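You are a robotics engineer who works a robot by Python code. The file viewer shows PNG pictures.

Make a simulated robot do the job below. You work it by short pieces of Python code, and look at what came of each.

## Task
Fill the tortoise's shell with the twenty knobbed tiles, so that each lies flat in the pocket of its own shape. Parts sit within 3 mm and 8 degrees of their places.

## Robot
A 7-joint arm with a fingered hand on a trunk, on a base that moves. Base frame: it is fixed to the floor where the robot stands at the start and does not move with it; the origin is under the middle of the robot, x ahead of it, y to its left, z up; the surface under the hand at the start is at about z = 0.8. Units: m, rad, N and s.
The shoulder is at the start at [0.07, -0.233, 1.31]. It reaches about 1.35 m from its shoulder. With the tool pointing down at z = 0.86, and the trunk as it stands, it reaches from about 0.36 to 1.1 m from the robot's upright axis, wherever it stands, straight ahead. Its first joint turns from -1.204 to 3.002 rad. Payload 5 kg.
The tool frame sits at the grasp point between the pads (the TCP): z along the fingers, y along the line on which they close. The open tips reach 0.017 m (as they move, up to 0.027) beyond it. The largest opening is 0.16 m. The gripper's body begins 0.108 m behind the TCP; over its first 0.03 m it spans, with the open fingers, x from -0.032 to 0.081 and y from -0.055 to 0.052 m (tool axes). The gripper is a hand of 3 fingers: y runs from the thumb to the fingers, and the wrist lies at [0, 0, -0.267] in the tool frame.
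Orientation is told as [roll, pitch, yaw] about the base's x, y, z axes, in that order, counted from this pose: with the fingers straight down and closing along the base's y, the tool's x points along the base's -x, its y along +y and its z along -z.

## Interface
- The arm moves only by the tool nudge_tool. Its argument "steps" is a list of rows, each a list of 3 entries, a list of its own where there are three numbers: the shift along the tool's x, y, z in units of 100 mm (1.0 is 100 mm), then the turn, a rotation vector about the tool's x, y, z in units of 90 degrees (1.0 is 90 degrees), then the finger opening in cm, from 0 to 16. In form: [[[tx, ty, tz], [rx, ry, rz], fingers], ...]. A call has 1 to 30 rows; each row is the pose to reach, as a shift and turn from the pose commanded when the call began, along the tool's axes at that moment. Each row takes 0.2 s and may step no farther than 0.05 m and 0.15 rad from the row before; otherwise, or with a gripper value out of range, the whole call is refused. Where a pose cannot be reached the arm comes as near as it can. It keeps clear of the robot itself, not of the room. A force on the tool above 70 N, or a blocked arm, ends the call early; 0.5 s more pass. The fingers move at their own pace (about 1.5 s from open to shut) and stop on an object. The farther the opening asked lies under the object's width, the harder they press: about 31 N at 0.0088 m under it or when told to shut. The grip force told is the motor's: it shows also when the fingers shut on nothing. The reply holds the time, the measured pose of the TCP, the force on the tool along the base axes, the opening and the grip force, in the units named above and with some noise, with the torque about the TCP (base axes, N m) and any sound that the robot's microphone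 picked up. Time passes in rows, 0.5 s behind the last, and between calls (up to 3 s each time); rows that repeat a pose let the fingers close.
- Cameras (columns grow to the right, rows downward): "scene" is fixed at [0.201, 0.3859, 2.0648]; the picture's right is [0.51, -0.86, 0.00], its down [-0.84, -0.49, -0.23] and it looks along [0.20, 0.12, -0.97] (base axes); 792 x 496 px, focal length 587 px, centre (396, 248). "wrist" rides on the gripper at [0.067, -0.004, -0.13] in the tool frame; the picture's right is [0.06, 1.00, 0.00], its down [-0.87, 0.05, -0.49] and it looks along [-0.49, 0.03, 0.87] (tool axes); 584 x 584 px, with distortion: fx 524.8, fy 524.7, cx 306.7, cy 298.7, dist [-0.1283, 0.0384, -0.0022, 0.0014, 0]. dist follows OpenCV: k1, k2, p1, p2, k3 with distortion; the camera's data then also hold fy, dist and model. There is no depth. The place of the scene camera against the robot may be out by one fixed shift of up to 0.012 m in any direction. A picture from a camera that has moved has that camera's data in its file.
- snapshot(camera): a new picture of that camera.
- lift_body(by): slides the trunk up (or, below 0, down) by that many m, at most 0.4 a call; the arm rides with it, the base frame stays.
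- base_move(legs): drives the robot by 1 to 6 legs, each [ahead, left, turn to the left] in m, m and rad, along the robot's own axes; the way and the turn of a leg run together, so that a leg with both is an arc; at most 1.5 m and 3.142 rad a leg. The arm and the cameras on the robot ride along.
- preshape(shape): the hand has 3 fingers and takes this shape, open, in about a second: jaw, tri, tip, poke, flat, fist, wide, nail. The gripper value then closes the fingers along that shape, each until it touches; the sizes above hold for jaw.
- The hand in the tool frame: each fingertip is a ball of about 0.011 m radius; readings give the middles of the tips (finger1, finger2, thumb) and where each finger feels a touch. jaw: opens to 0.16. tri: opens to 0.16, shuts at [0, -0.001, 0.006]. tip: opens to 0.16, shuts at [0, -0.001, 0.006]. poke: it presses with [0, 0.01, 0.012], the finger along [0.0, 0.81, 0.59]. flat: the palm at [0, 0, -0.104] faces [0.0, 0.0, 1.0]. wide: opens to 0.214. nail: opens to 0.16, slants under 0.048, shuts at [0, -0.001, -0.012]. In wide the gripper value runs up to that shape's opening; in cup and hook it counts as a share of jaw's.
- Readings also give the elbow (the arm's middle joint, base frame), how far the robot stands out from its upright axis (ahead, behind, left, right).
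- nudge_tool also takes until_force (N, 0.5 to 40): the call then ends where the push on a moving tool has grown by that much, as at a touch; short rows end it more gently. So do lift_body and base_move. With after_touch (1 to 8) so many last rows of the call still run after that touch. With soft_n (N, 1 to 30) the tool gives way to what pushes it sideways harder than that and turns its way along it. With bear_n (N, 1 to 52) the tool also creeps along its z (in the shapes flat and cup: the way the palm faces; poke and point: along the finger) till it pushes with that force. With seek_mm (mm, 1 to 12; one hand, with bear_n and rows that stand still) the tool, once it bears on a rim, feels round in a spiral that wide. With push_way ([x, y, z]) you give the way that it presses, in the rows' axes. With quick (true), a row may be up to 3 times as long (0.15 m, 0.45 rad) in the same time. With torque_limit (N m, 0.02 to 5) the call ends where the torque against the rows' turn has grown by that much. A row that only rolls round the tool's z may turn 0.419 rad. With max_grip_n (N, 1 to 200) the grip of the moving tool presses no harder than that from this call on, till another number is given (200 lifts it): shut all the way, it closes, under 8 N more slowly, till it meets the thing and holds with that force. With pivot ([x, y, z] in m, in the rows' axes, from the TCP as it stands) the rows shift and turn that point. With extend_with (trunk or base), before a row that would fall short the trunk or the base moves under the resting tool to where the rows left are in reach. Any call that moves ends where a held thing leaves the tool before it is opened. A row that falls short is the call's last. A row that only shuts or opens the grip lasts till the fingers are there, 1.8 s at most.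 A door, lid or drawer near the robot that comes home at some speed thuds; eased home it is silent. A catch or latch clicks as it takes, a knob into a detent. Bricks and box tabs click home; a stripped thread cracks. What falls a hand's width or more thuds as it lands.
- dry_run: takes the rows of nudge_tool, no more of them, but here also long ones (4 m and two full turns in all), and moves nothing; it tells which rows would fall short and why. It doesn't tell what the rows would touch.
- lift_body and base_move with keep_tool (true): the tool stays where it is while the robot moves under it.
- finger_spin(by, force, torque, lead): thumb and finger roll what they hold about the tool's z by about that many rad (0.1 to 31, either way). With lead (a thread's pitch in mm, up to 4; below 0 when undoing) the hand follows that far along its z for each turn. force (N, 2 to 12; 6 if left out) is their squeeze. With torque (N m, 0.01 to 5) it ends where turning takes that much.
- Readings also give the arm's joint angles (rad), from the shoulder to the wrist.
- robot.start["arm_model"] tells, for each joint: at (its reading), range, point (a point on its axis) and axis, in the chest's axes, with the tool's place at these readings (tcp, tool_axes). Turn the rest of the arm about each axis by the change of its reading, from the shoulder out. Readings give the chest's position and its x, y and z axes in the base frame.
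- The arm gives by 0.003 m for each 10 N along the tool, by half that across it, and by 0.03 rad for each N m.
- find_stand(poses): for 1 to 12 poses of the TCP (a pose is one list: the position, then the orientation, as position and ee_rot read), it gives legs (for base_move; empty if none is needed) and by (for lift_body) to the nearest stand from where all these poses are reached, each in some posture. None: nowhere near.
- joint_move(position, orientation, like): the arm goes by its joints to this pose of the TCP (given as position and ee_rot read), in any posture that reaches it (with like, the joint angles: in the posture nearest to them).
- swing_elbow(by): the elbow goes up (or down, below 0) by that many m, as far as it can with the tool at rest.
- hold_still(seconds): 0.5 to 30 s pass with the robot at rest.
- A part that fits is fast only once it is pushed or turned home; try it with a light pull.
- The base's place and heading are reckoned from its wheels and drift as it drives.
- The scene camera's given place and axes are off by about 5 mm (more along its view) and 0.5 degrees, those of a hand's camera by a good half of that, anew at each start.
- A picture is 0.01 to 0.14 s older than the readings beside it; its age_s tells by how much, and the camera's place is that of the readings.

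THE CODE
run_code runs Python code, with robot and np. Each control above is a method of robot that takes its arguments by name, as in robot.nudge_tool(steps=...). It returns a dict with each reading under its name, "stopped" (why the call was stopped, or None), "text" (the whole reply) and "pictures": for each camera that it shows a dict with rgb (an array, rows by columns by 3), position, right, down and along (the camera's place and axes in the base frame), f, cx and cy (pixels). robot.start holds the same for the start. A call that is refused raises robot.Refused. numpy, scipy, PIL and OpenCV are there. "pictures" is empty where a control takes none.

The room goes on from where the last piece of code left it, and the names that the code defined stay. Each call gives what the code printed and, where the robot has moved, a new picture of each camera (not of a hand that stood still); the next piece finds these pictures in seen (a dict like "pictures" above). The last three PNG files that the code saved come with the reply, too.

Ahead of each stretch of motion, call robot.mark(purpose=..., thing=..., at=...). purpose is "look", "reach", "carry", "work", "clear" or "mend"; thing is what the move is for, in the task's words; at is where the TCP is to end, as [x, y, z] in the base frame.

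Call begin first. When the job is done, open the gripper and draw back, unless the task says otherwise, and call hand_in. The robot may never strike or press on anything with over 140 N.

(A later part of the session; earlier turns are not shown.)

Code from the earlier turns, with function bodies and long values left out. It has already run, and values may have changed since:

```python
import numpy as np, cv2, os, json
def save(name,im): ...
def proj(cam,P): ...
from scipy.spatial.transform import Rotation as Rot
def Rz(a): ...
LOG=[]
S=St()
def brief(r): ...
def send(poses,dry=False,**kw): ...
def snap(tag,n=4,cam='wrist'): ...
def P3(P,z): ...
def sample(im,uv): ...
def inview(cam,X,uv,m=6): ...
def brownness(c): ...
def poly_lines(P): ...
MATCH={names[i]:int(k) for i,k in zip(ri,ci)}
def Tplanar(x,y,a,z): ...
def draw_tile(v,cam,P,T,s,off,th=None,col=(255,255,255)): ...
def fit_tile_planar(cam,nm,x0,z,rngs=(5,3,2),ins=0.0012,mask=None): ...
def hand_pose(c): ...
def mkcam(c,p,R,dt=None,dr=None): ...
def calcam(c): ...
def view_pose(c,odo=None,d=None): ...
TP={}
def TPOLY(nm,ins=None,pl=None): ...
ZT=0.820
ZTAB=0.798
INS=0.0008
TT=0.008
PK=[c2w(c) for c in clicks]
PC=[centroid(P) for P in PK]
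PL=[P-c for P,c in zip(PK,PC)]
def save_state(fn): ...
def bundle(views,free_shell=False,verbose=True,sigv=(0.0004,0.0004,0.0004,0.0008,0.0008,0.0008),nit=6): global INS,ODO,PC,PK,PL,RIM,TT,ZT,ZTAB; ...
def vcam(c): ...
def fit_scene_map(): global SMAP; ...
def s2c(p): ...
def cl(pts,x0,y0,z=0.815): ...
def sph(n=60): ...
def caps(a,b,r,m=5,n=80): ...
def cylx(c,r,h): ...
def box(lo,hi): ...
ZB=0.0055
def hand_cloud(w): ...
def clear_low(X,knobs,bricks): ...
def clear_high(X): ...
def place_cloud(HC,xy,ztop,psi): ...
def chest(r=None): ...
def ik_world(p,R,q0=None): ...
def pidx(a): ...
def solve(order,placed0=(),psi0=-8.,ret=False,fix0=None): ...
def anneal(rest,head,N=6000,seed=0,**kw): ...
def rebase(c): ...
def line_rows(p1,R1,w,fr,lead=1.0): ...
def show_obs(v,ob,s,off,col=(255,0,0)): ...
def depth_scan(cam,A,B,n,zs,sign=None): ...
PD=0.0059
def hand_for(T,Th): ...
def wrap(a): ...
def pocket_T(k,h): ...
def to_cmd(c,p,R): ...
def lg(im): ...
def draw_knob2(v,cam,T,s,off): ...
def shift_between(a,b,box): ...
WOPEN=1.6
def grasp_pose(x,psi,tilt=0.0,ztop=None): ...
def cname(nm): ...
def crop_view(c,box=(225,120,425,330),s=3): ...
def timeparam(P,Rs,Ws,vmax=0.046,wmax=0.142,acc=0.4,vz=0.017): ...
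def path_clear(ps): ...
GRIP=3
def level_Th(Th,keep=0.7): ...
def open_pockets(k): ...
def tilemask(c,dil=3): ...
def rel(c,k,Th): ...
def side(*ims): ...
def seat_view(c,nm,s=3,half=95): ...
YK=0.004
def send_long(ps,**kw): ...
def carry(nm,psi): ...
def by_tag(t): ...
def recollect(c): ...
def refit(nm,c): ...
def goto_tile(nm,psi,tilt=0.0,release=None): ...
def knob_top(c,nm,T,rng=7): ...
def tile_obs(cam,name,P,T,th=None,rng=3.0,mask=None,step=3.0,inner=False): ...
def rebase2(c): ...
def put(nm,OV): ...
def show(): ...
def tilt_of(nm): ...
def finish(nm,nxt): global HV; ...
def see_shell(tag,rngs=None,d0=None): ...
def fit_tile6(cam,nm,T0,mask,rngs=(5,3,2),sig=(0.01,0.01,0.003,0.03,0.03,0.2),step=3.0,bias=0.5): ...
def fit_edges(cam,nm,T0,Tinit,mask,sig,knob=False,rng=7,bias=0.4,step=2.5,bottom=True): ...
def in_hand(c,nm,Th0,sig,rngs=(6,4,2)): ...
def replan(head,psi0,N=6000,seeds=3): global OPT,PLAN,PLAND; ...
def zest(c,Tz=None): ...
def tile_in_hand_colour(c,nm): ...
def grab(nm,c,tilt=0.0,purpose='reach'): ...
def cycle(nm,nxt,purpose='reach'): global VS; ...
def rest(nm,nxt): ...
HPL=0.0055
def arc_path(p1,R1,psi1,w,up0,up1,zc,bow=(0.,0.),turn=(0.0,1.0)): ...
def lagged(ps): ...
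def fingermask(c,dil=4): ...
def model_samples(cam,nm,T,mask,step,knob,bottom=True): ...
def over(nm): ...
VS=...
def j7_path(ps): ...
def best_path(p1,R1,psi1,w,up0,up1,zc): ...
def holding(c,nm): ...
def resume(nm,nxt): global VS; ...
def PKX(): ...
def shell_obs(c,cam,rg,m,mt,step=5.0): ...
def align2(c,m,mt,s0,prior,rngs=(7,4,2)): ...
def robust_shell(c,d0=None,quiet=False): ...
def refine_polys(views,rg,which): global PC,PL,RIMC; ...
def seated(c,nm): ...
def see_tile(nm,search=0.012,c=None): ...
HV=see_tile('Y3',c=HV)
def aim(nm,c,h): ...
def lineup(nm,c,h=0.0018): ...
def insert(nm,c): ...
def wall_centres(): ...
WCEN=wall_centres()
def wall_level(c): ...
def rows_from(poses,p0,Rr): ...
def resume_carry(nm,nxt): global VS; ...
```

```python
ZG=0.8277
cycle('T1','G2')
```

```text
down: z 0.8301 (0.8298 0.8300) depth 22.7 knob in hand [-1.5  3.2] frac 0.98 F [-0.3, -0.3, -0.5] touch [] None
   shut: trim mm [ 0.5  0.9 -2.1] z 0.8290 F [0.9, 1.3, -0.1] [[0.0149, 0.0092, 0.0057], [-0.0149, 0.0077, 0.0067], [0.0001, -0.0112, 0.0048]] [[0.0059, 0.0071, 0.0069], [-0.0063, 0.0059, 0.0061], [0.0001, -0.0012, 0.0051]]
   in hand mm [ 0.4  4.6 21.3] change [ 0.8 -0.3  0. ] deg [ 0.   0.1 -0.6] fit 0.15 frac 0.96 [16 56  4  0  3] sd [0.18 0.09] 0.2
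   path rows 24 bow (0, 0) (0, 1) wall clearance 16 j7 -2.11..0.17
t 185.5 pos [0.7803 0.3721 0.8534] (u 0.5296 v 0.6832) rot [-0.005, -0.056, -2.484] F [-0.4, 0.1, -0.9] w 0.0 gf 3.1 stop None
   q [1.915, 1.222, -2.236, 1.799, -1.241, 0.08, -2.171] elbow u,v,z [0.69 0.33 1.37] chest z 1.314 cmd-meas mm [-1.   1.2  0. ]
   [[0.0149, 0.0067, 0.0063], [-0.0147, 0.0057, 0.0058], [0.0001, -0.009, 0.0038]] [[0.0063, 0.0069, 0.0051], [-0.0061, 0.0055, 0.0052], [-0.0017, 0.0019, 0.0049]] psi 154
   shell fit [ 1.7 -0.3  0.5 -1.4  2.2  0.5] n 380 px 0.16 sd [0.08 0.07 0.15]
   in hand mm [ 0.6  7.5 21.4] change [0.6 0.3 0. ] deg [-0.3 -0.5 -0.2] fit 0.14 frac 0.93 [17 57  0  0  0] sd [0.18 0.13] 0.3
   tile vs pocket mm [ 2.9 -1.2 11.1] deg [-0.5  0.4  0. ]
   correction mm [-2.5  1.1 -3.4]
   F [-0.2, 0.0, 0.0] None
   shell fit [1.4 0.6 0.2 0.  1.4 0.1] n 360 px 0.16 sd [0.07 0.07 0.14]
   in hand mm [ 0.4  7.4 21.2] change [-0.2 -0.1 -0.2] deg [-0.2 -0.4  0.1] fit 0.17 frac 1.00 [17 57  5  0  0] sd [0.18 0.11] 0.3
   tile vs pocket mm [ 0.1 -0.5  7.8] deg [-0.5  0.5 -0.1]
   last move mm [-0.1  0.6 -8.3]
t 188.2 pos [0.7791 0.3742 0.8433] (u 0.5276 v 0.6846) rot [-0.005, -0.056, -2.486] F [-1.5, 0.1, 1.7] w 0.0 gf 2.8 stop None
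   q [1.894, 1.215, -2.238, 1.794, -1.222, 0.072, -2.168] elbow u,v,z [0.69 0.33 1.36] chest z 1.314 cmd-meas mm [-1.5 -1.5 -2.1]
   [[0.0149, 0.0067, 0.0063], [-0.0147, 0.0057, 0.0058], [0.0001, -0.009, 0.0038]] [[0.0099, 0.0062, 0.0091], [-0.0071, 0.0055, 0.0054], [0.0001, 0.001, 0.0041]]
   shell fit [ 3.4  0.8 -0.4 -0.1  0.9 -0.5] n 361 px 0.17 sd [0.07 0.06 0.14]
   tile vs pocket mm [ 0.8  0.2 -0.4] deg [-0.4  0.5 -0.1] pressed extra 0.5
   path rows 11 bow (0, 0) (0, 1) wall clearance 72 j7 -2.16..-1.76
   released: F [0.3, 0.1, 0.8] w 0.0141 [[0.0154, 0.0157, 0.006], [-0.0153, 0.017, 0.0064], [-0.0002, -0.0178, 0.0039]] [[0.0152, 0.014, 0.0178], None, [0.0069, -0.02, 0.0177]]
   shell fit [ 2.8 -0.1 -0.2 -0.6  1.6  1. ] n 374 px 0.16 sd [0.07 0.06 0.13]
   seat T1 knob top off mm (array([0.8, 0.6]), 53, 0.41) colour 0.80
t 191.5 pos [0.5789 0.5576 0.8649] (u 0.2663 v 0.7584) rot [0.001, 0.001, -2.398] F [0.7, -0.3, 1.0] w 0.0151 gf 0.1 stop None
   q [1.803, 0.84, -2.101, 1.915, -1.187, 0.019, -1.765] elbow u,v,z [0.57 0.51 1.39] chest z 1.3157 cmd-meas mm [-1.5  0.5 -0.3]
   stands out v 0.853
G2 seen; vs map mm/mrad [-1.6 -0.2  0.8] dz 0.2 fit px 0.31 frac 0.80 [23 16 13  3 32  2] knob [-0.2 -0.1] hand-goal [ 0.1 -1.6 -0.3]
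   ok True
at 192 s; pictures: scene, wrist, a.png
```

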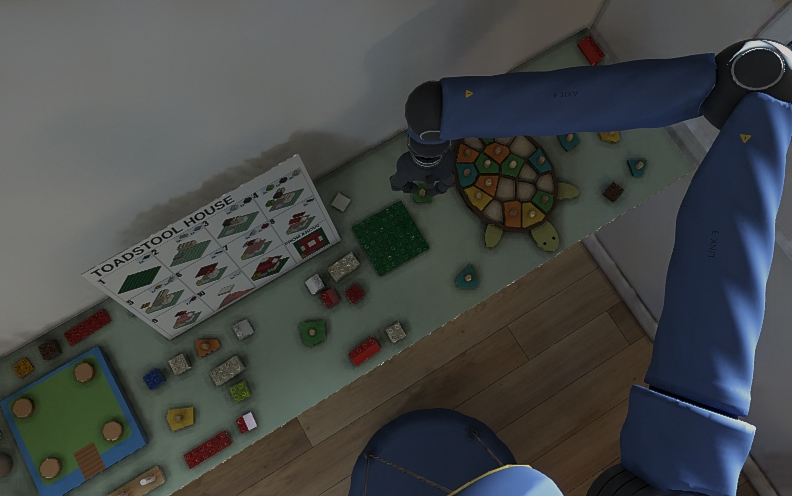

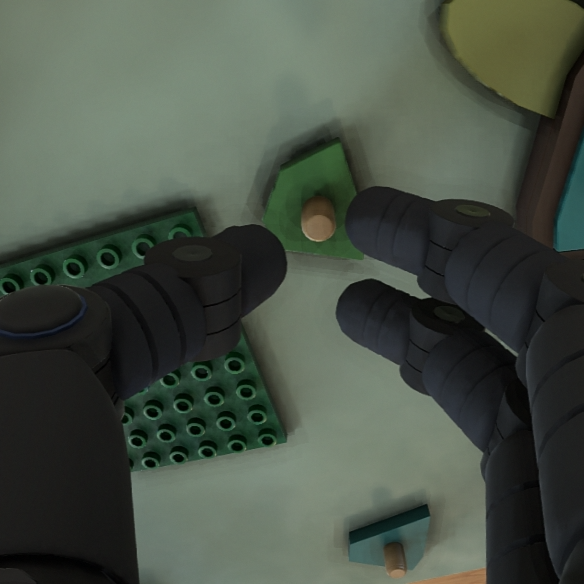

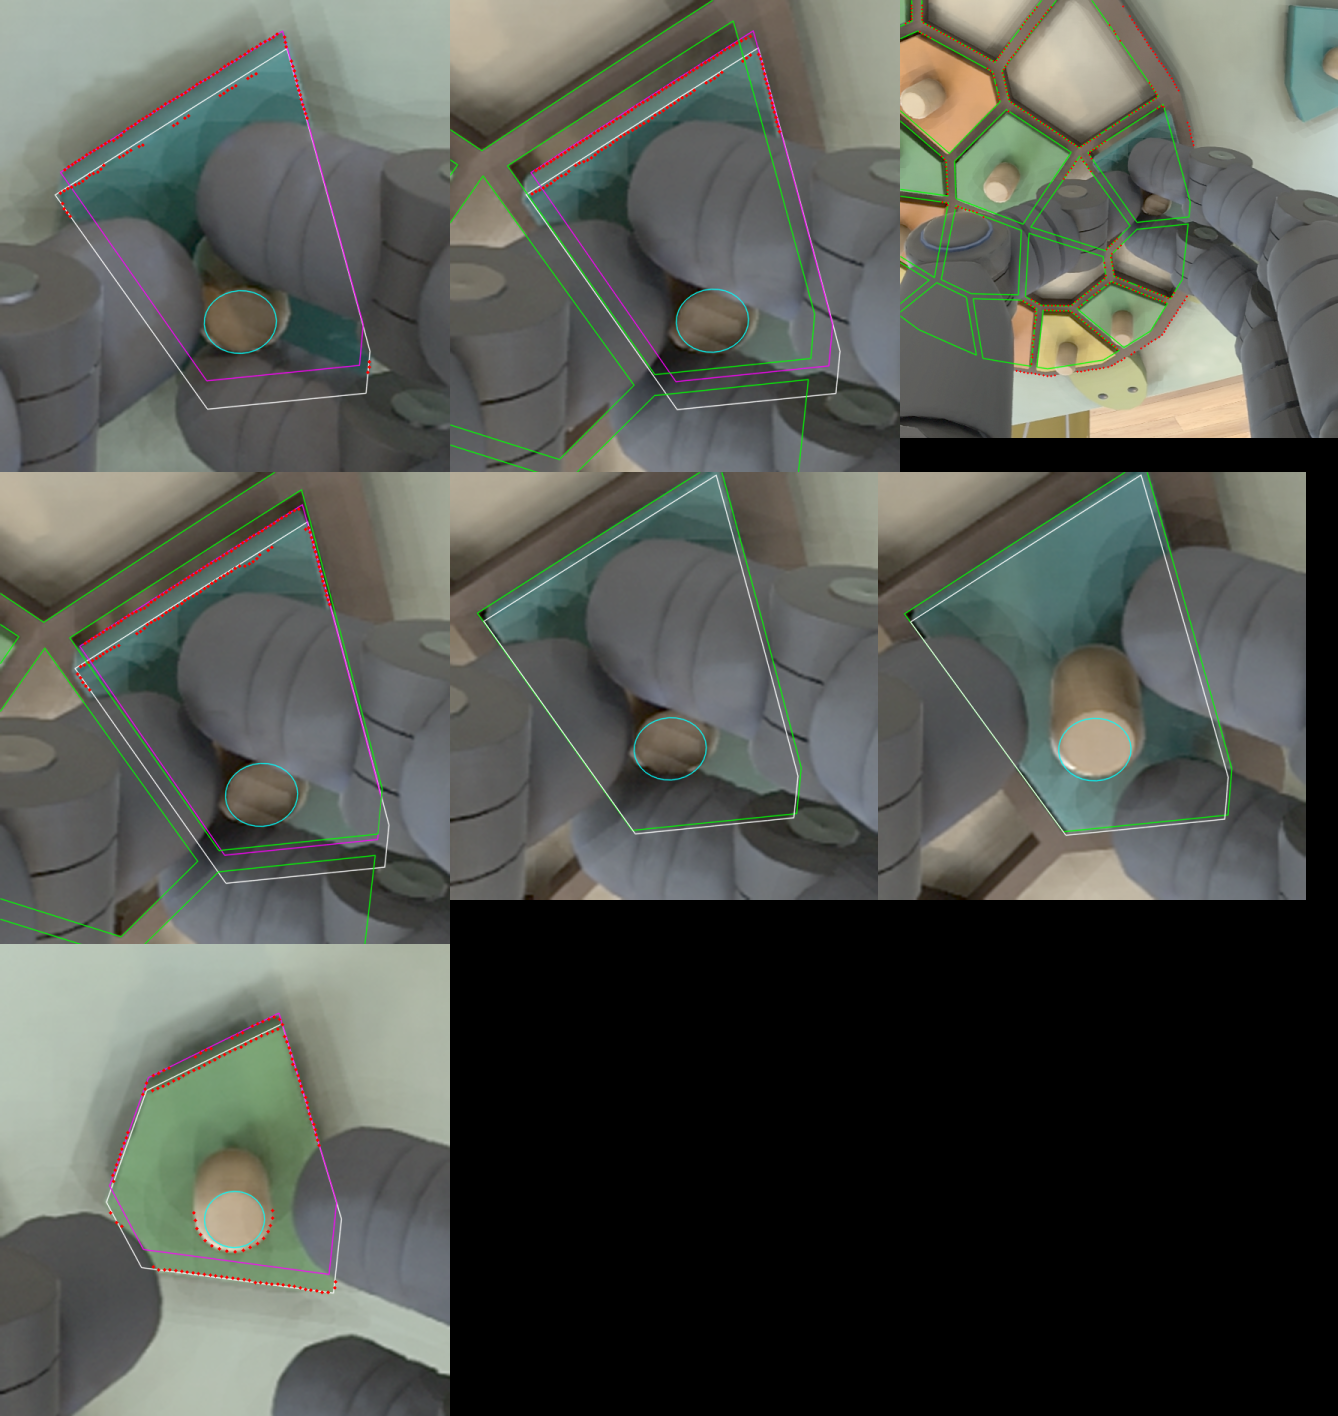

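```python
def fit_ff():
    global FF
    cs=[c for c in LOG if 'empty' in c and c['tag'].startswith(('over_','open_','in_')) and 'es' in c]; A=[];b=[]
    for c in cs:
        R=hand_pose(c)[1]; A.append(np.c_[np.eye(2),R[:2,:2]]); b.append(c['d'][:2])
    FF=np.linalg.lstsq(np.vstack(A),np.concatenate(b),rcond=None)[0]; print('ff',(FF*1000).round(2),'res',(np.std(np.vstack(A)@FF-np.concatenate(b))*1000).round(2))
fit_ff()
def carry(nm,psi):
    k=MATCH[nm]; t=S.Th[1].copy(); t[1]=max(t[1],0.0076); t[0]=0.5*t[0]-0.0001; S.Th=(S.Th[0],t); p1,R1=hand_for(pocket_T(k,HPL),S.Th); p1[:2]-=FF[:2]+R1[:2,:2]@FF[2:]
    ps,psi1=best_path(p1,R1,psi,0.0,0.026,0.017,p1[2]-HPL+0.036)
    robot.mark(purpose='carry',thing=cname(nm),at=[float(a) for a in p1-[0,0,HPL+PD]])
    r=send_long(ps); S.psi=psi1; S.goal=(p1,R1); brief(r); print('  ',r['fingertips'],r.get('touch'),'psi %.0f'%np.degrees(psi1)); return r
_zest=zest
def grab(nm,c,tilt=0.0,purpose='reach'):
    rebase(c); T=c['T']; zg=ZG+abs(tilt)*0.012
    pg=np.r_[c['x'][:2],0]-S.Rc@np.array([0,YK,ZB]); Rg=S.Rc; pg[2]=S.pc[2]+zg-0.0005-zest(c,T[1][2])
    robot.mark(purpose=purpose,thing=cname(nm),at=[float(a) for a in pg])
    r=send(line_rows(pg,Rg,WOPEN,[0.2,0.55,0.82,0.96,1.0],2.5)); b=snap('down_'+nm,3); cam=calcam(b); T0=Tplanar(*c['x'],ZTAB+TT+0.0006); m=fingermask(b,3)
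    try: Ti=fit_tile6(cam,nm,T0,m,rngs=(12,6,3,2),sig=(0.004,0.004,0.001,0.002,0.002,0.03))[0]
    except Exception: Ti=T0
    Tb,xx,e,ob,inf=max([fit_edges(cam,nm,T0,Tq,m,(0.004,0.004,0.0015,0.002,0.002,0.03),knob=True,bias=0.25) for Tq in (T0,Ti)],key=lambda a:a[4]['score'])
    p,R=hand_pose(b); th=R.T@(Tb[1]+[0,0,0.014]-p); z=zest(b,Tb[1][2]); tch=[t for t in (r.get('touch') or []) if t]
    print('   down: z %.4f (%.4f %.4f) depth %.1f knob in hand %s frac %.2f'%(z,p[2],r['position'][2],(p[2]-Tb[1][2])*1000,(th[:2]*1000).round(1),inf['frac']),'F',r['wrist_force'],'touch',tch,r['stopped'])
    off=th[:2]-[0,YK]
    if r['stopped'] or np.abs(off).max()>0.006 or abs(z-zg)>0.005: print('CHECK the descent'); return None
    dz=zg-z; dz=dz-0.0003 if dz<-0.0005 else (dz if (dz>0.0005 and tch) else 0.)
    if tch and r['wrist_force'][2]>2: dz=max(dz,0.0003*r['wrist_force'][2])
    elif tch: dz=max(dz,0)
    dxy=np.where(np.abs(off)>[0.0016,0.0025],off*0.7,0); d=np.r_[(R@np.r_[dxy,0])[:2],dz]; ps=[(S.pc+d,S.Rc,WOPEN)] if np.abs(d).max()>0 else []
    r=send(ps+[(S.pc+d,S.Rc,0.0)],max_grip_n=GRIP); g=snap('grip_'+nm,4); S.held=nm
    print('   shut: trim mm',(d*1000).round(1),'z %.4f'%zest(g),'F',r['wrist_force'],r['fingertips'],r.get('touch'))
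    p=p+d; Th0=(R.T@Tb[0],R.T@(np.r_[Tb[1][:2],0]-np.r_[p[:2],0])+[0,0,0]); t=Th0[1]; t[2]=0.5*(p[2]-Tb[1][2]+0.0003)+0.5*(zest(g)-ZTAB-TT); t[0]*=0.5; t[1]=0.5*t[1]+0.5*0.0065
    S.Th=in_hand(g,nm,(Th0[0],t),(0.003,0.003,0.0005,0.008,0.008,0.1),(10,6,3,2)); S.Th0=(S.Th[0].copy(),S.Th[1].copy()); rebase2(g)
    tz=[t[2]-f[2] for t,f in zip((r.get('touch') or [None]*3)[:2],r['fingertips']) if t]; g['ok']=len(tz)==2 and g['e']<0.45 and abs(S.Th[1][0])<0.003 and zest(g)<zg+0.0016
    return g
cycle('G2','T5')
```

```text
ff [0.98 0.37 0.74 0.69] res 0.62
   down: z 0.8274 (0.8273 0.8271) depth 19.8 knob in hand [0.9 5.5] frac 0.89 F [-0.2, 0.1, 1.0] touch [[-0.0149, 0.0152, 0.0184]] None
   shut: trim mm [0. 0. 0.] z 0.8276 F [-0.8, -0.2, 1.5] [[0.0149, 0.0103, 0.0069], [-0.0142, 0.0084, 0.0067], [-0.0002, -0.0128, 0.0056]] [[0.0078, 0.0072, 0.0098], [-0.0116, 0.0058, 0.0137], [-0.0036, -0.0154, 0.0189]]
   in hand mm [ 0.3  4.8 20.4] change [-0.2 -1.2  0.2] deg [-0.1  0.1  0.2] fit 0.22 frac 0.82 [ 9 29 15  0  7  4] sd [0.17 0.1 ] 0.3
   path rows 12 bow (0, 0) (0, 1) wall clearance 74 j7 -1.79..-1.72
t 197.1 pos [0.7459 0.3381 0.8521] (u 0.5142 v 0.6374) rot [-0.004, -0.001, -2.803] F [-0.7, 0.5, -0.2] w 0.0 gf 3.5 stop None
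   q [1.874, 1.321, -2.161, 1.953, -1.267, -0.045, -1.796] elbow u,v,z [0.71 0.28 1.34] chest z 1.3164 cmd-meas mm [-2.8 -0.9  0.4]
   [[0.0148, 0.0097, 0.0059], [-0.0149, 0.0082, 0.0058], [0.0007, -0.009, 0.004]] [[0.0063, 0.0087, 0.0049], [-0.0065, 0.0077, 0.0051], [-0.0002, 0.0003, 0.0067]] psi 136
   shell fit [ 2.  -0.4 -0.6  0.2  0.4  0.8] n 267 px 0.11 sd [0.1  0.08 0.18]
   in hand mm [ 0.2  7.9 20.5] change [0.2 0.3 0.1] deg [-0.2 -0.4 -5.5] fit 0.13 frac 0.91 [13 34 13  0  0  2] sd [0.18 0.1 ] 0.3
   tile vs pocket mm [ 1.5  0.1 10.9] deg [-0.3  0.5  5.7]
   correction mm [-0.5  0.1 -3.2]
   F [-1.4, 0.5, 0.0] None
   shell fit [ 1.8 -0.9  1.  -1.1  0.4  2.1] n 330 px 0.12 sd [0.09 0.08 0.15]
   in hand mm [ 0.2  7.9 20.5] change [-0.  -0.   0.1] deg [-0.3 -0.4 -0.1] fit 0.11 frac 0.93 [13 35 13  0  0  2] sd [0.18 0.1 ] 0.3
   tile vs pocket mm [-0.8  0.   7.8] deg [-0.4  0.6 -0.1]
   last move mm [ 0.9  0.  -8.3]
t 199.1 pos [0.7438 0.3386 0.8416] (u 0.5121 v 0.6369) rot [-0.002, -0.002, -2.905] F [1.1, -1.0, -0.4] w 0.0 gf 3.3 stop None
   q [1.913, 1.309, -2.225, 1.951, -1.239, -0.038, -1.688] elbow u,v,z [0.7  0.28 1.35] chest z 1.3099 cmd-meas mm [ 0.1 -0.1 -1.9]
   [[0.0148, 0.0097, 0.0059], [-0.0149, 0.0082, 0.0058], [0.0007, -0.009, 0.004]] [[0.0066, 0.0096, 0.0087], [-0.0059, 0.0091, 0.0054], [0.0012, 0.0017, 0.0044]]
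   shell fit [ 1.6 -0.1 -0.6 -0.2 -0.4  1.4] n 293 px 0.13 sd [0.09 0.07 0.16]
   tile vs pocket mm [-0.3  0.8 -0.2] deg [-0.4  0.6 -0. ] pressed extra 0.5
   path rows 11 bow (0, 0) (0, 1) wall clearance 212 j7 -1.69..-1.08
   released: F [0.7, 0.6, 2.9] w 0.0135 [[0.0156, 0.0169, 0.0064], [-0.0152, 0.0157, 0.0057], [0.0003, -0.0187, 0.0052]] [[0.0174, 0.0128, 0.0182], [-0.0127, 0.0139, 0.018], None]
   shell fit [ 2.   0.6 -0.6  0.6 -0.4  1.3] n 297 px 0.13 sd [0.1  0.07 0.17]
   seat G2 knob top off mm (array([-0.2, -0.4]), 47, 0.43) colour 0.64
t 202.7 pos [0.4693 0.3734 0.865 ] (u 0.2513 v 0.5446) rot [0.004, 0.001, -2.8] F [-0.6, 0.7, 1.1] w 0.0164 gf 0.0 stop None
   q [1.843, 1.004, -2.159, 2.396, -1.227, -0.161, -1.077] elbow u,v,z [0.63 0.44 1.38] chest z 1.3092 cmd-meas mm [-1.5 -0.1 -0.4]
   stands out v 0.632
T5 seen; vs map mm/mrad [-2.9  0.1  3.3] dz -2.8 fit px 0.13 frac 1.00 [ 0 29  0 28 50] knob [0.1 0.8] hand-goal [ 1.3  0.  -0.3]
   ok False
at 203 s; pictures: scene, wrist, a.png
```

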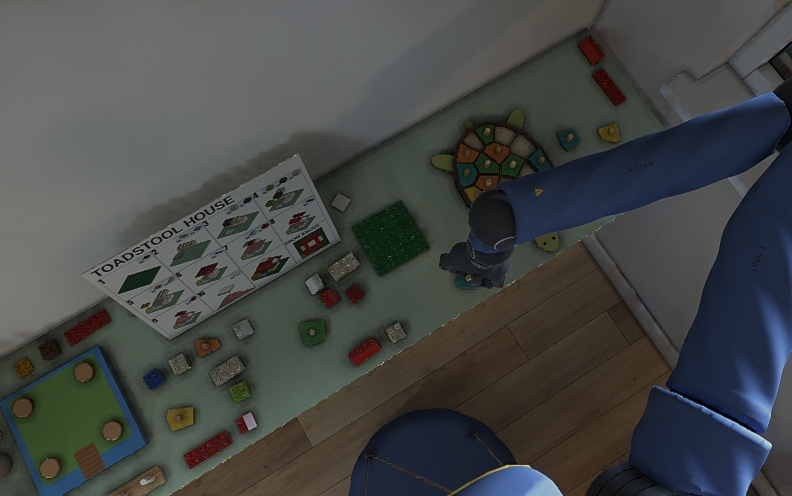

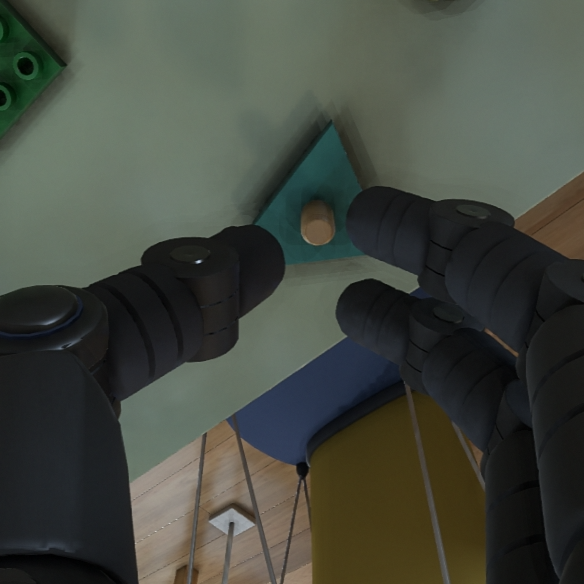

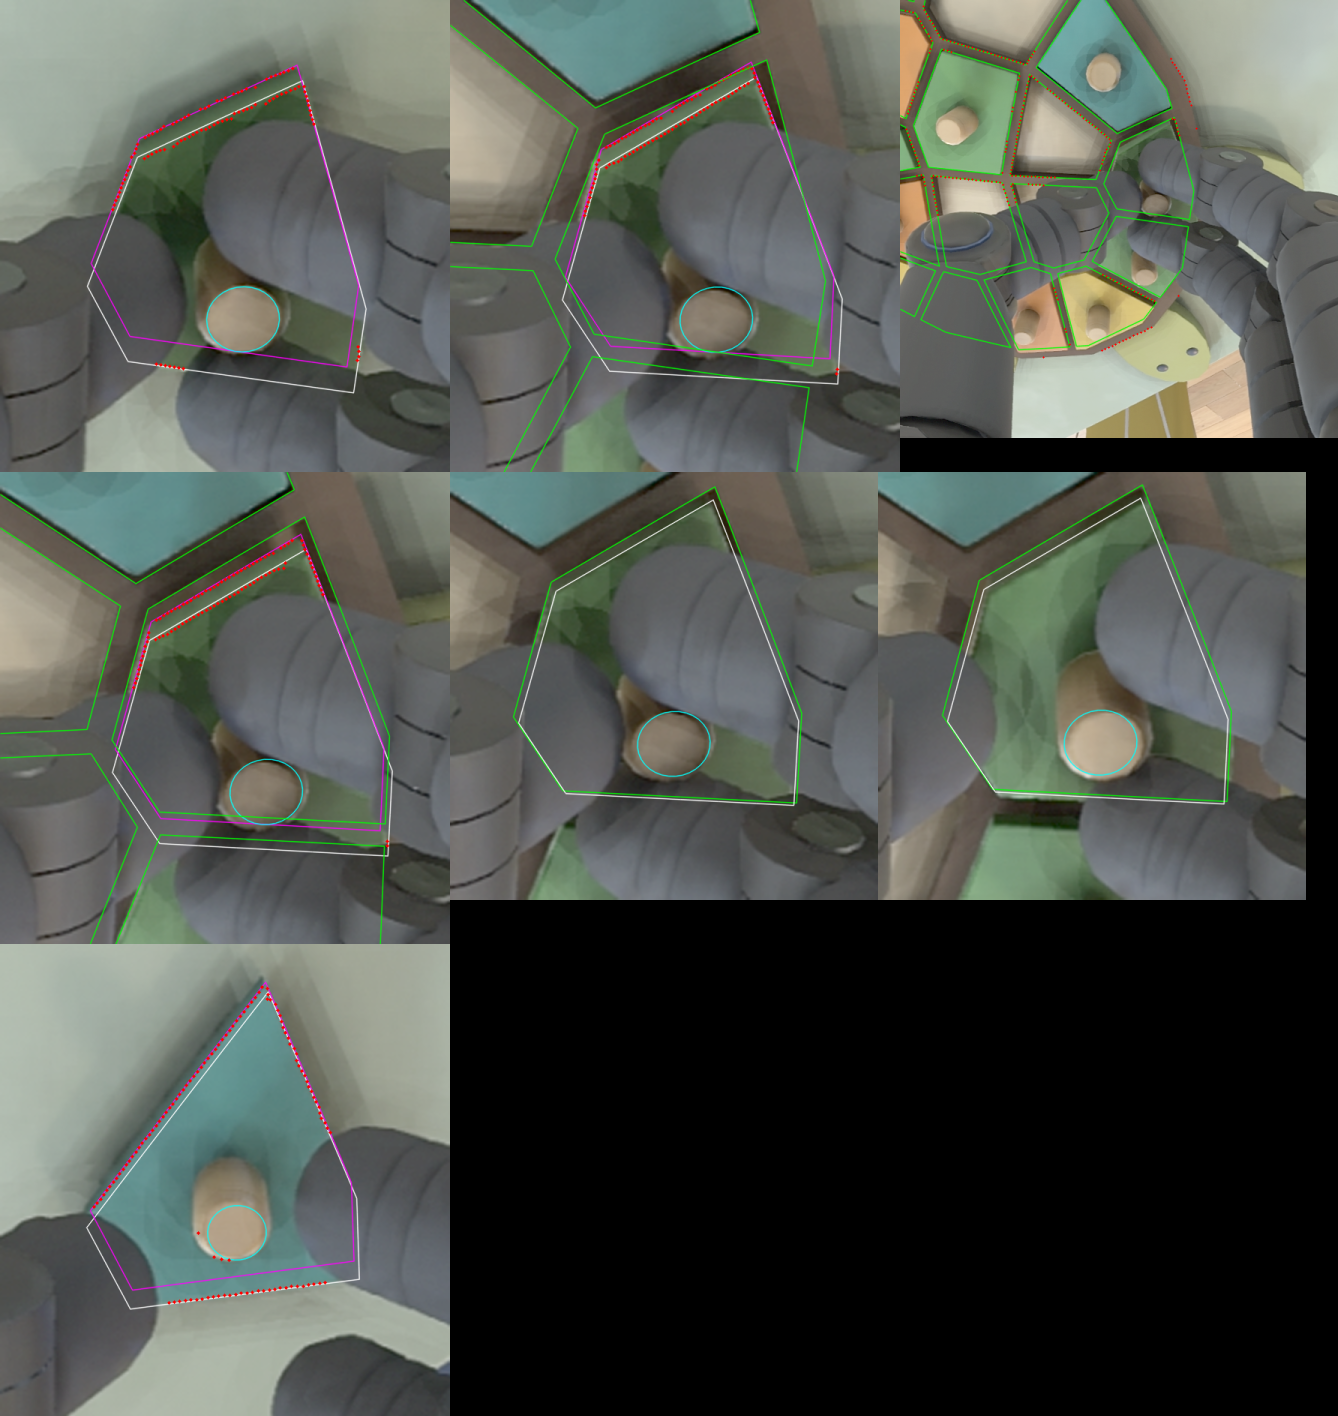

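```python
def see_tile(nm,search=0.012,c=None):
    c=c or snap('hover_'+nm,4); cam=calcam(c); m=fingermask(c,3); z0=ZTAB+TT+0.0006; xs=[TP[nm]]+[TP[nm]+[0.003*np.cos(a),0.003*np.sin(a),0] for a in np.arange(6)*np.pi/3]
    for x0 in xs[:1]+xs[1::2]:
        try: x,e,n=fit_tile_planar(cam,nm,x0,z0,rngs=(14,8,4,2),ins=INS,mask=m)
        except Exception as ex: continue
        if min(np.linalg.norm((x-y)*[1,1,.02]) for y in xs)>0.0006: xs.append(x)
    T0=Tplanar(*TP[nm],z0)
    for sz in (0.0012,0.0004):
        T,xx,e,ob,inf=max([fit_edges(cam,nm,T0,Tplanar(*x,z0),m,(0.01,0.01,sz,0.002,0.002,0.1),knob=True,bias=0.25) for x in xs],key=lambda a:a[4]['score']); kt=knob_top(c,nm,T)
        if kt is not None and np.hypot(*kt[0])<0.4: break
    x=np.r_[T[1][:2],np.arctan2(T[0][1,0],T[0][0,0])]; dz=T[1][2]-ZTAB-TT; dd=x-TP[nm]; dd[2]=wrap(dd[2])
    print(nm,'seen; vs map mm/mrad',(dd*1000).round(1),'dz %.1f'%(dz*1000),'fit px %.2f frac %.2f'%(e,inf['frac']),np.bincount(ob[ob[:,2]==1,0].astype(int),minlength=len(PL[MATCH[nm]])),'knob',None if kt is None else kt[0].round(1),'hand-goal',((hand_pose(c)[0]-S.goal[0])*1000).round(1))
    v,s,off=crop_view(c,(215,105,415,315)); draw_tile(v,cam,TPOLY(nm),T,s,off); draw_knob2(v,cam,T,s,off); show_obs(v,ob,s,off); c['T']=T; c['x']=x; c['vis']=v; c['e']=e
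    c['ok']=bool(e<0.35 and inf['frac']>0.6 and abs(dz-0.0006)<0.003 and kt is not None and np.hypot(*kt[0])<0.6); print('   ok',c['ok'])
    return c
ZG=0.8279
HV=see_tile('T5',c=HV); save('b.png',HV['vis'])
if HV['ok']: cycle('T5','T3')
```

```text
T5 seen; vs map mm/mrad [-1.7  1.5  2.6] dz 0.5 fit px 0.17 frac 0.82 [ 0 28  0 28 33] knob [0.1 0.1] hand-goal [ 1.3  0.  -0.3]
   ok True
   down: z 0.8275 (0.8269 0.8287) depth 19.0 knob in hand [2.9 4.4] frac 0.99 F [0.0, 0.0, 0.1] touch [[-0.0112, 0.0154, 0.0186]] None
   shut: trim mm [1.9 0.7 0. ] z 0.8281 F [0.2, 0.4, 0.7] [[0.0147, 0.0093, 0.0075], [-0.0148, 0.0075, 0.0066], [0.0, -0.0191, 0.0051]] [[0.0094, 0.0065, 0.0115], [-0.0092, 0.006, 0.013], [-0.0063, -0.0213, 0.0186]]
   in hand mm [ 0.   3.1 19.9] change [-0.4 -2.4 -0.2] deg [-0.2 -0.3 -0.4] fit 0.18 frac 0.94 [ 4 20  0 26 57] sd [0.19 0.08] 0.2
   path rows 21 bow (0, 0) (0, 1) wall clearance 228 j7 -1.11..0.78
t 209.6 pos [0.6349 0.3939 0.8519] (u 0.3899 v 0.6373) rot [0.0, 0.003, 1.187] F [-0.6, 0.2, -0.4] w 0.0002 gf 3.4 stop None
   q [1.834, 1.171, -2.136, 2.098, -1.244, -0.075, 0.782] elbow u,v,z [0.68 0.36 1.36] chest z 1.3121 cmd-meas mm [ 0.1 -1.3  0. ]
   [[0.0158, 0.0068, 0.0059], [-0.0147, 0.0073, 0.0064], [0.0002, -0.0123, 0.0039]] [[0.0061, 0.0053, 0.0059], [-0.006, 0.0044, 0.0045], [0.0003, -0.0036, 0.0057]] psi 4
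   shell fit [-0.7 -0.4 -0.6  0.9 -0.6  0.1] n 289 px 0.14 sd [0.08 0.1  0.16]
   in hand mm [ 0.2  8.4 19.9] change [ 0.3  0.8 -0. ] deg [-0.  -0.   0.3] fit 0.13 frac 0.45 [ 0  4  0 25 11] sd [0.23 0.28] 0.6
   tile vs pocket mm [-0.8  0.6 10.5] deg [ 0.2 -0.1  0. ]
CHECK the view
at 210 s; pictures: scene, wrist, b.png, a.png
```

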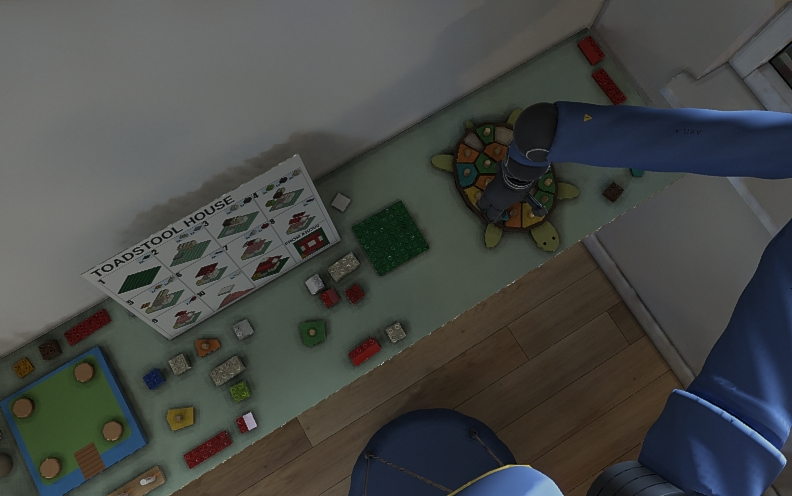

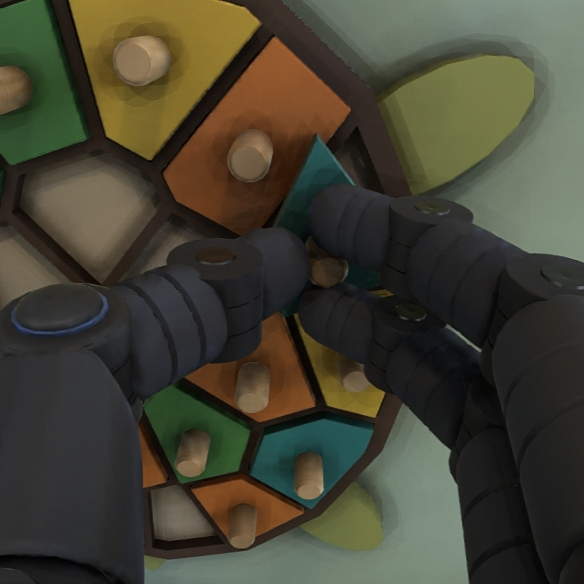

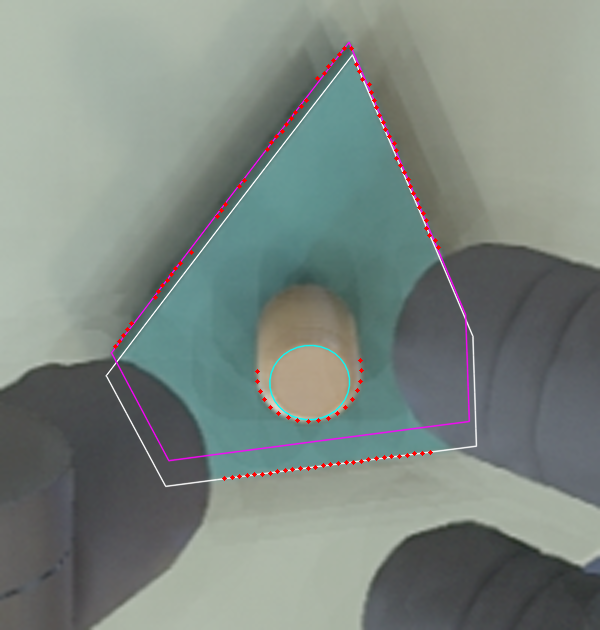

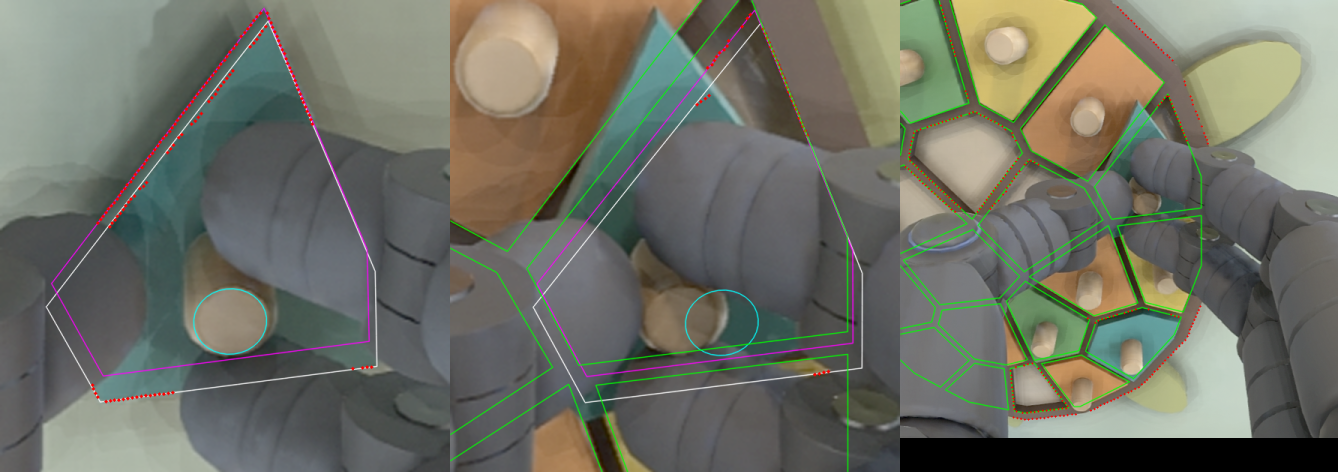

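```python
import inspect
c=S.OV; nm='T5'
tc=mkcam(c,np.zeros(3),np.eye(3)); m=fingermask(c,3)
res=[]
for dyaw in range(-18,19,3):
    for y in (0.003,0.005,0.007):
        for x in (-0.001,0.001):
            R=S.Th0[0]@Rz(np.radians(dyaw)); T0=(R,np.array([x,y,0.01986]))
            try:
                Th,xx,e,ob,inf=fit_edges(tc,nm,T0,T0,m,(0.002,0.002,0.0005,0.01,0.01,0.08),step=2)
            except Exception as ex: continue
            dR=S.Th0[0].T@Th[0]
            res.append((inf['score'],dyaw,y,x,Th,np.degrees(np.arctan2(dR[1,0],dR[0,0])),e,inf['frac'],ob))
res.sort(key=lambda a:-a[0])
for r_ in res[:12]: print('%.1f'%r_[0],r_[1:4],(r_[4][1]*1000).round(1),'yaw %.1f e %.2f frac %.2f'%r_[5:8])
Th=res[0][4]
v,s,off=crop_view(c,(225,110,425,340),4); raw=v.copy(); draw_tile(v,tc,TPOLY(nm),Th,s,off); draw_knob2(v,tc,Th,s,off); show_obs(v,res[0][8],s,off)
save('a.png',side(raw,v))
print(rel(c,3,Th))
```

```text
100.3 (12, 0.003, -0.001) [-0.8  3.5 19.8] yaw 12.6 e 0.12 frac 0.91
100.2 (15, 0.003, -0.001) [-0.8  3.5 19.8] yaw 12.6 e 0.12 frac 0.91
100.0 (15, 0.003, 0.001) [-0.8  3.5 19.7] yaw 12.6 e 0.13 frac 0.92
99.3 (12, 0.005, -0.001) [-0.8  3.5 19.8] yaw 12.6 e 0.12 frac 0.91
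99.3 (9, 0.003, -0.001) [-0.8  3.5 19.8] yaw 12.6 e 0.15 frac 0.91
99.1 (12, 0.003, 0.001) [-0.7  3.5 19.7] yaw 12.6 e 0.12 frac 0.91
98.8 (15, 0.005, -0.001) [-0.8  3.5 19.8] yaw 12.6 e 0.14 frac 0.90
98.6 (15, 0.005, 0.001) [-0.8  3.5 19.8] yaw 12.6 e 0.12 frac 0.89
97.2 (18, 0.005, 0.001) [-0.8  3.5 19.7] yaw 12.6 e 0.12 frac 0.93
88.9 (9, 0.003, 0.001) [ 0.2  2.6 19.7] yaw 12.5 e 0.17 frac 0.91
83.6 (18, 0.005, -0.001) [-1.6  3.2 19.9] yaw 12.6 e 0.18 frac 0.88
82.8 (18, 0.003, -0.001) [-1.5  3.2 20.1] yaw 12.8 e 0.19 frac 0.89
(array([ 4.18268714, -0.34557181, 10.53611277]), array([ 0.21070094, -0.09943836, 12.90296878]))
at 210 s; pictures: a.png
```

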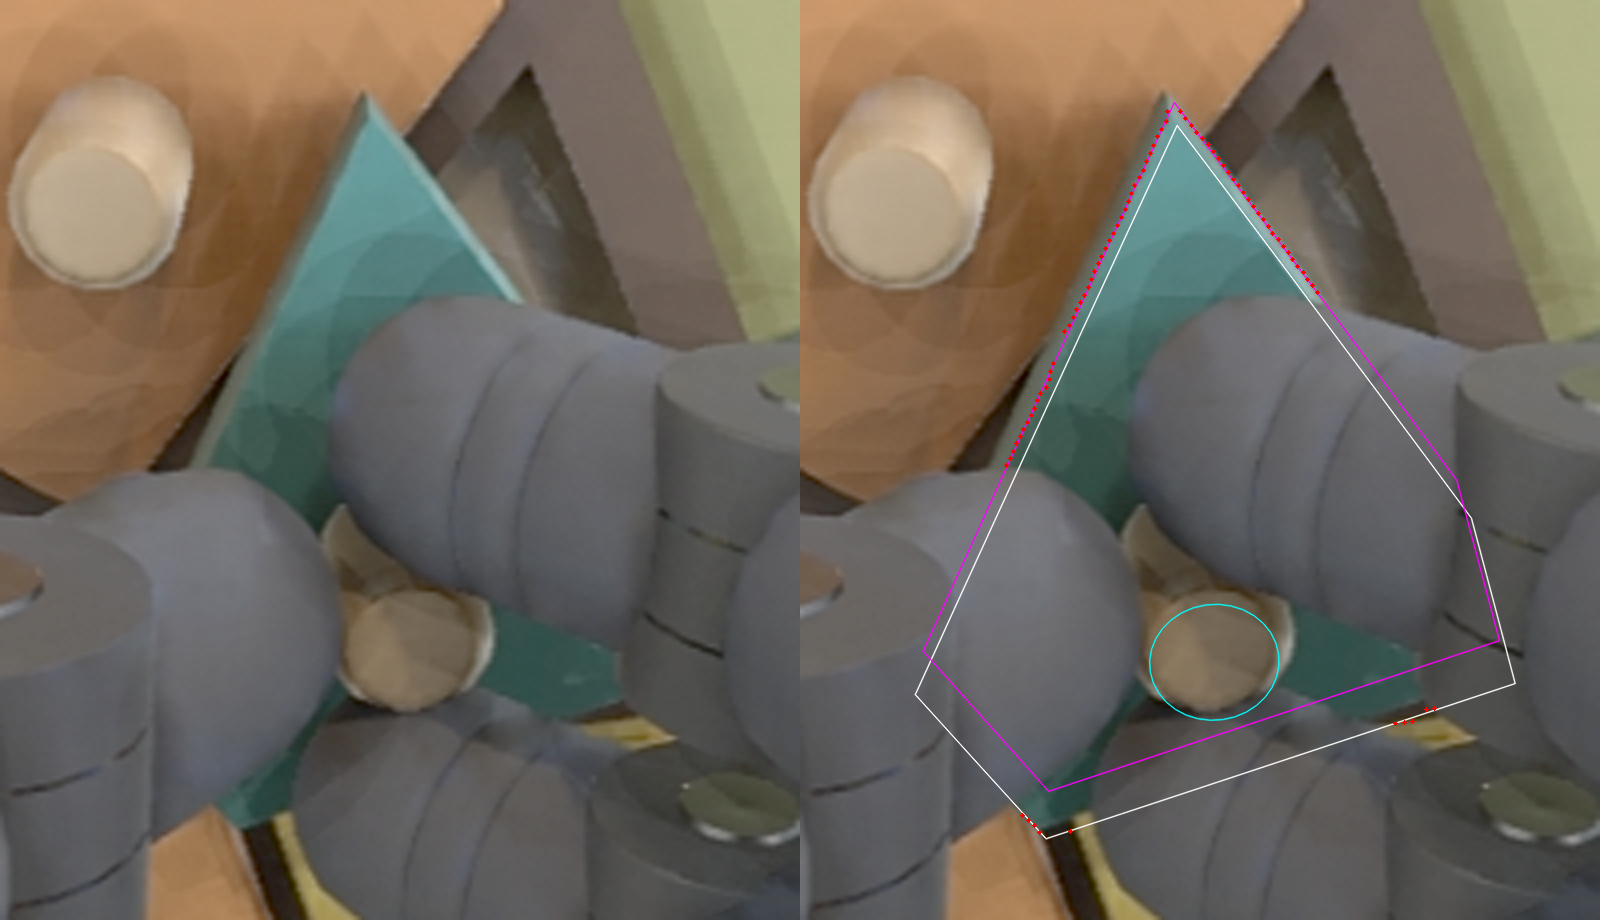

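```python
res=[]
for dyaw in (10,12,14):
    for y in (0.0028,0.0034):
        for x in (-0.0005,0.0002,0.0008):
            R=S.Th0[0]@Rz(np.radians(dyaw)); T0=(R,np.array([x,y,0.01986]))
            try:
                Th,xx,e,ob,inf=fit_edges(tc,nm,T0,T0,m,(0.002,0.002,0.0005,0.01,0.01,0.08),step=2,knob=True)
            except Exception as ex: continue
            dR=S.Th0[0].T@Th[0]
            res.append((inf['score'],dyaw,y,x,Th,np.degrees(np.arctan2(dR[1,0],dR[0,0])),e,inf['frac'],ob))
res.sort(key=lambda a:-a[0])
for r_ in res: print('%.1f'%r_[0],r_[1:4],(r_[4][1]*1000).round(1),'yaw %.1f e %.2f frac %.2f'%r_[5:8])
# hand-picked points
from scipy.optimize import least_squares
P=TPOLY(nm); print((P*1000).round(1))
uvP=proj(tc,P3(P,0)@res[0][4][0].T+res[0][4][1]); print(uvP.round(1))
Th=res[0][4]
v,s,off=crop_view(c,(225,110,425,340),4); raw=v.copy(); draw_tile(v,tc,TPOLY(nm),Th,s,off); draw_knob2(v,tc,Th,s,off); show_obs(v,res[0][8],s,off)
save('a.png',side(raw,v))
```

```text
104.0 (12, 0.0034, -0.0005) [-0.8  3.4 19.8] yaw 12.5 e 0.15 frac 0.88
103.6 (12, 0.0034, 0.0002) [-0.8  3.4 19.8] yaw 12.5 e 0.15 frac 0.89
103.6 (14, 0.0028, -0.0005) [-0.8  3.4 19.8] yaw 12.5 e 0.15 frac 0.89
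103.4 (14, 0.0034, -0.0005) [-0.8  3.4 19.8] yaw 12.5 e 0.15 frac 0.87
103.4 (14, 0.0034, 0.0002) [-0.8  3.4 19.8] yaw 12.5 e 0.15 frac 0.89
103.1 (14, 0.0028, 0.0002) [-0.8  3.4 19.8] yaw 12.5 e 0.15 frac 0.89
102.6 (10, 0.0034, 0.0002) [-0.8  3.4 19.8] yaw 12.5 e 0.15 frac 0.88
102.1 (14, 0.0028, 0.0008) [-0.8  3.4 19.8] yaw 12.5 e 0.14 frac 0.89
101.5 (10, 0.0028, 0.0002) [-0.3  3.4 20.3] yaw 12.6 e 0.13 frac 0.91
101.4 (12, 0.0028, -0.0005) [-0.8  3.4 19.8] yaw 12.5 e 0.16 frac 0.89
100.8 (14, 0.0034, 0.0008) [-0.8  3.4 19.8] yaw 12.5 e 0.15 frac 0.90
100.8 (12, 0.0028, 0.0002) [-0.3  3.4 20.3] yaw 12.6 e 0.13 frac 0.92
100.2 (10, 0.0028, -0.0005) [-0.3  3.4 20.3] yaw 12.6 e 0.12 frac 0.92
100.0 (12, 0.0034, 0.0008) [-0.3  3.4 20.3] yaw 12.6 e 0.13 frac 0.91
99.8 (10, 0.0034, 0.0008) [-0.3  3.4 20.3] yaw 12.6 e 0.13 frac 0.92
99.8 (12, 0.0028, 0.0008) [-0.3  3.4 20.3] yaw 12.6 e 0.13 frac 0.92
99.5 (10, 0.0034, -0.0005) [-0.3  3.4 20.3] yaw 12.6 e 0.13 frac 0.92
99.5 (10, 0.0028, 0.0008) [-0.3  3.4 20.3] yaw 12.6 e 0.13 frac 0.92
[[ 26.5  -2.2]
 [ 24.7  15.2]
 [-16.5  22.8]
 [-20.1   7.6]
 [-15.8 -31.1]]
[[253.1 282.9]
 [285.8 319. ]
 [403.1 280.6]
 [392.2 239.1]
 [318.7 140.8]]
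at 210 s; pictures: a.png
```

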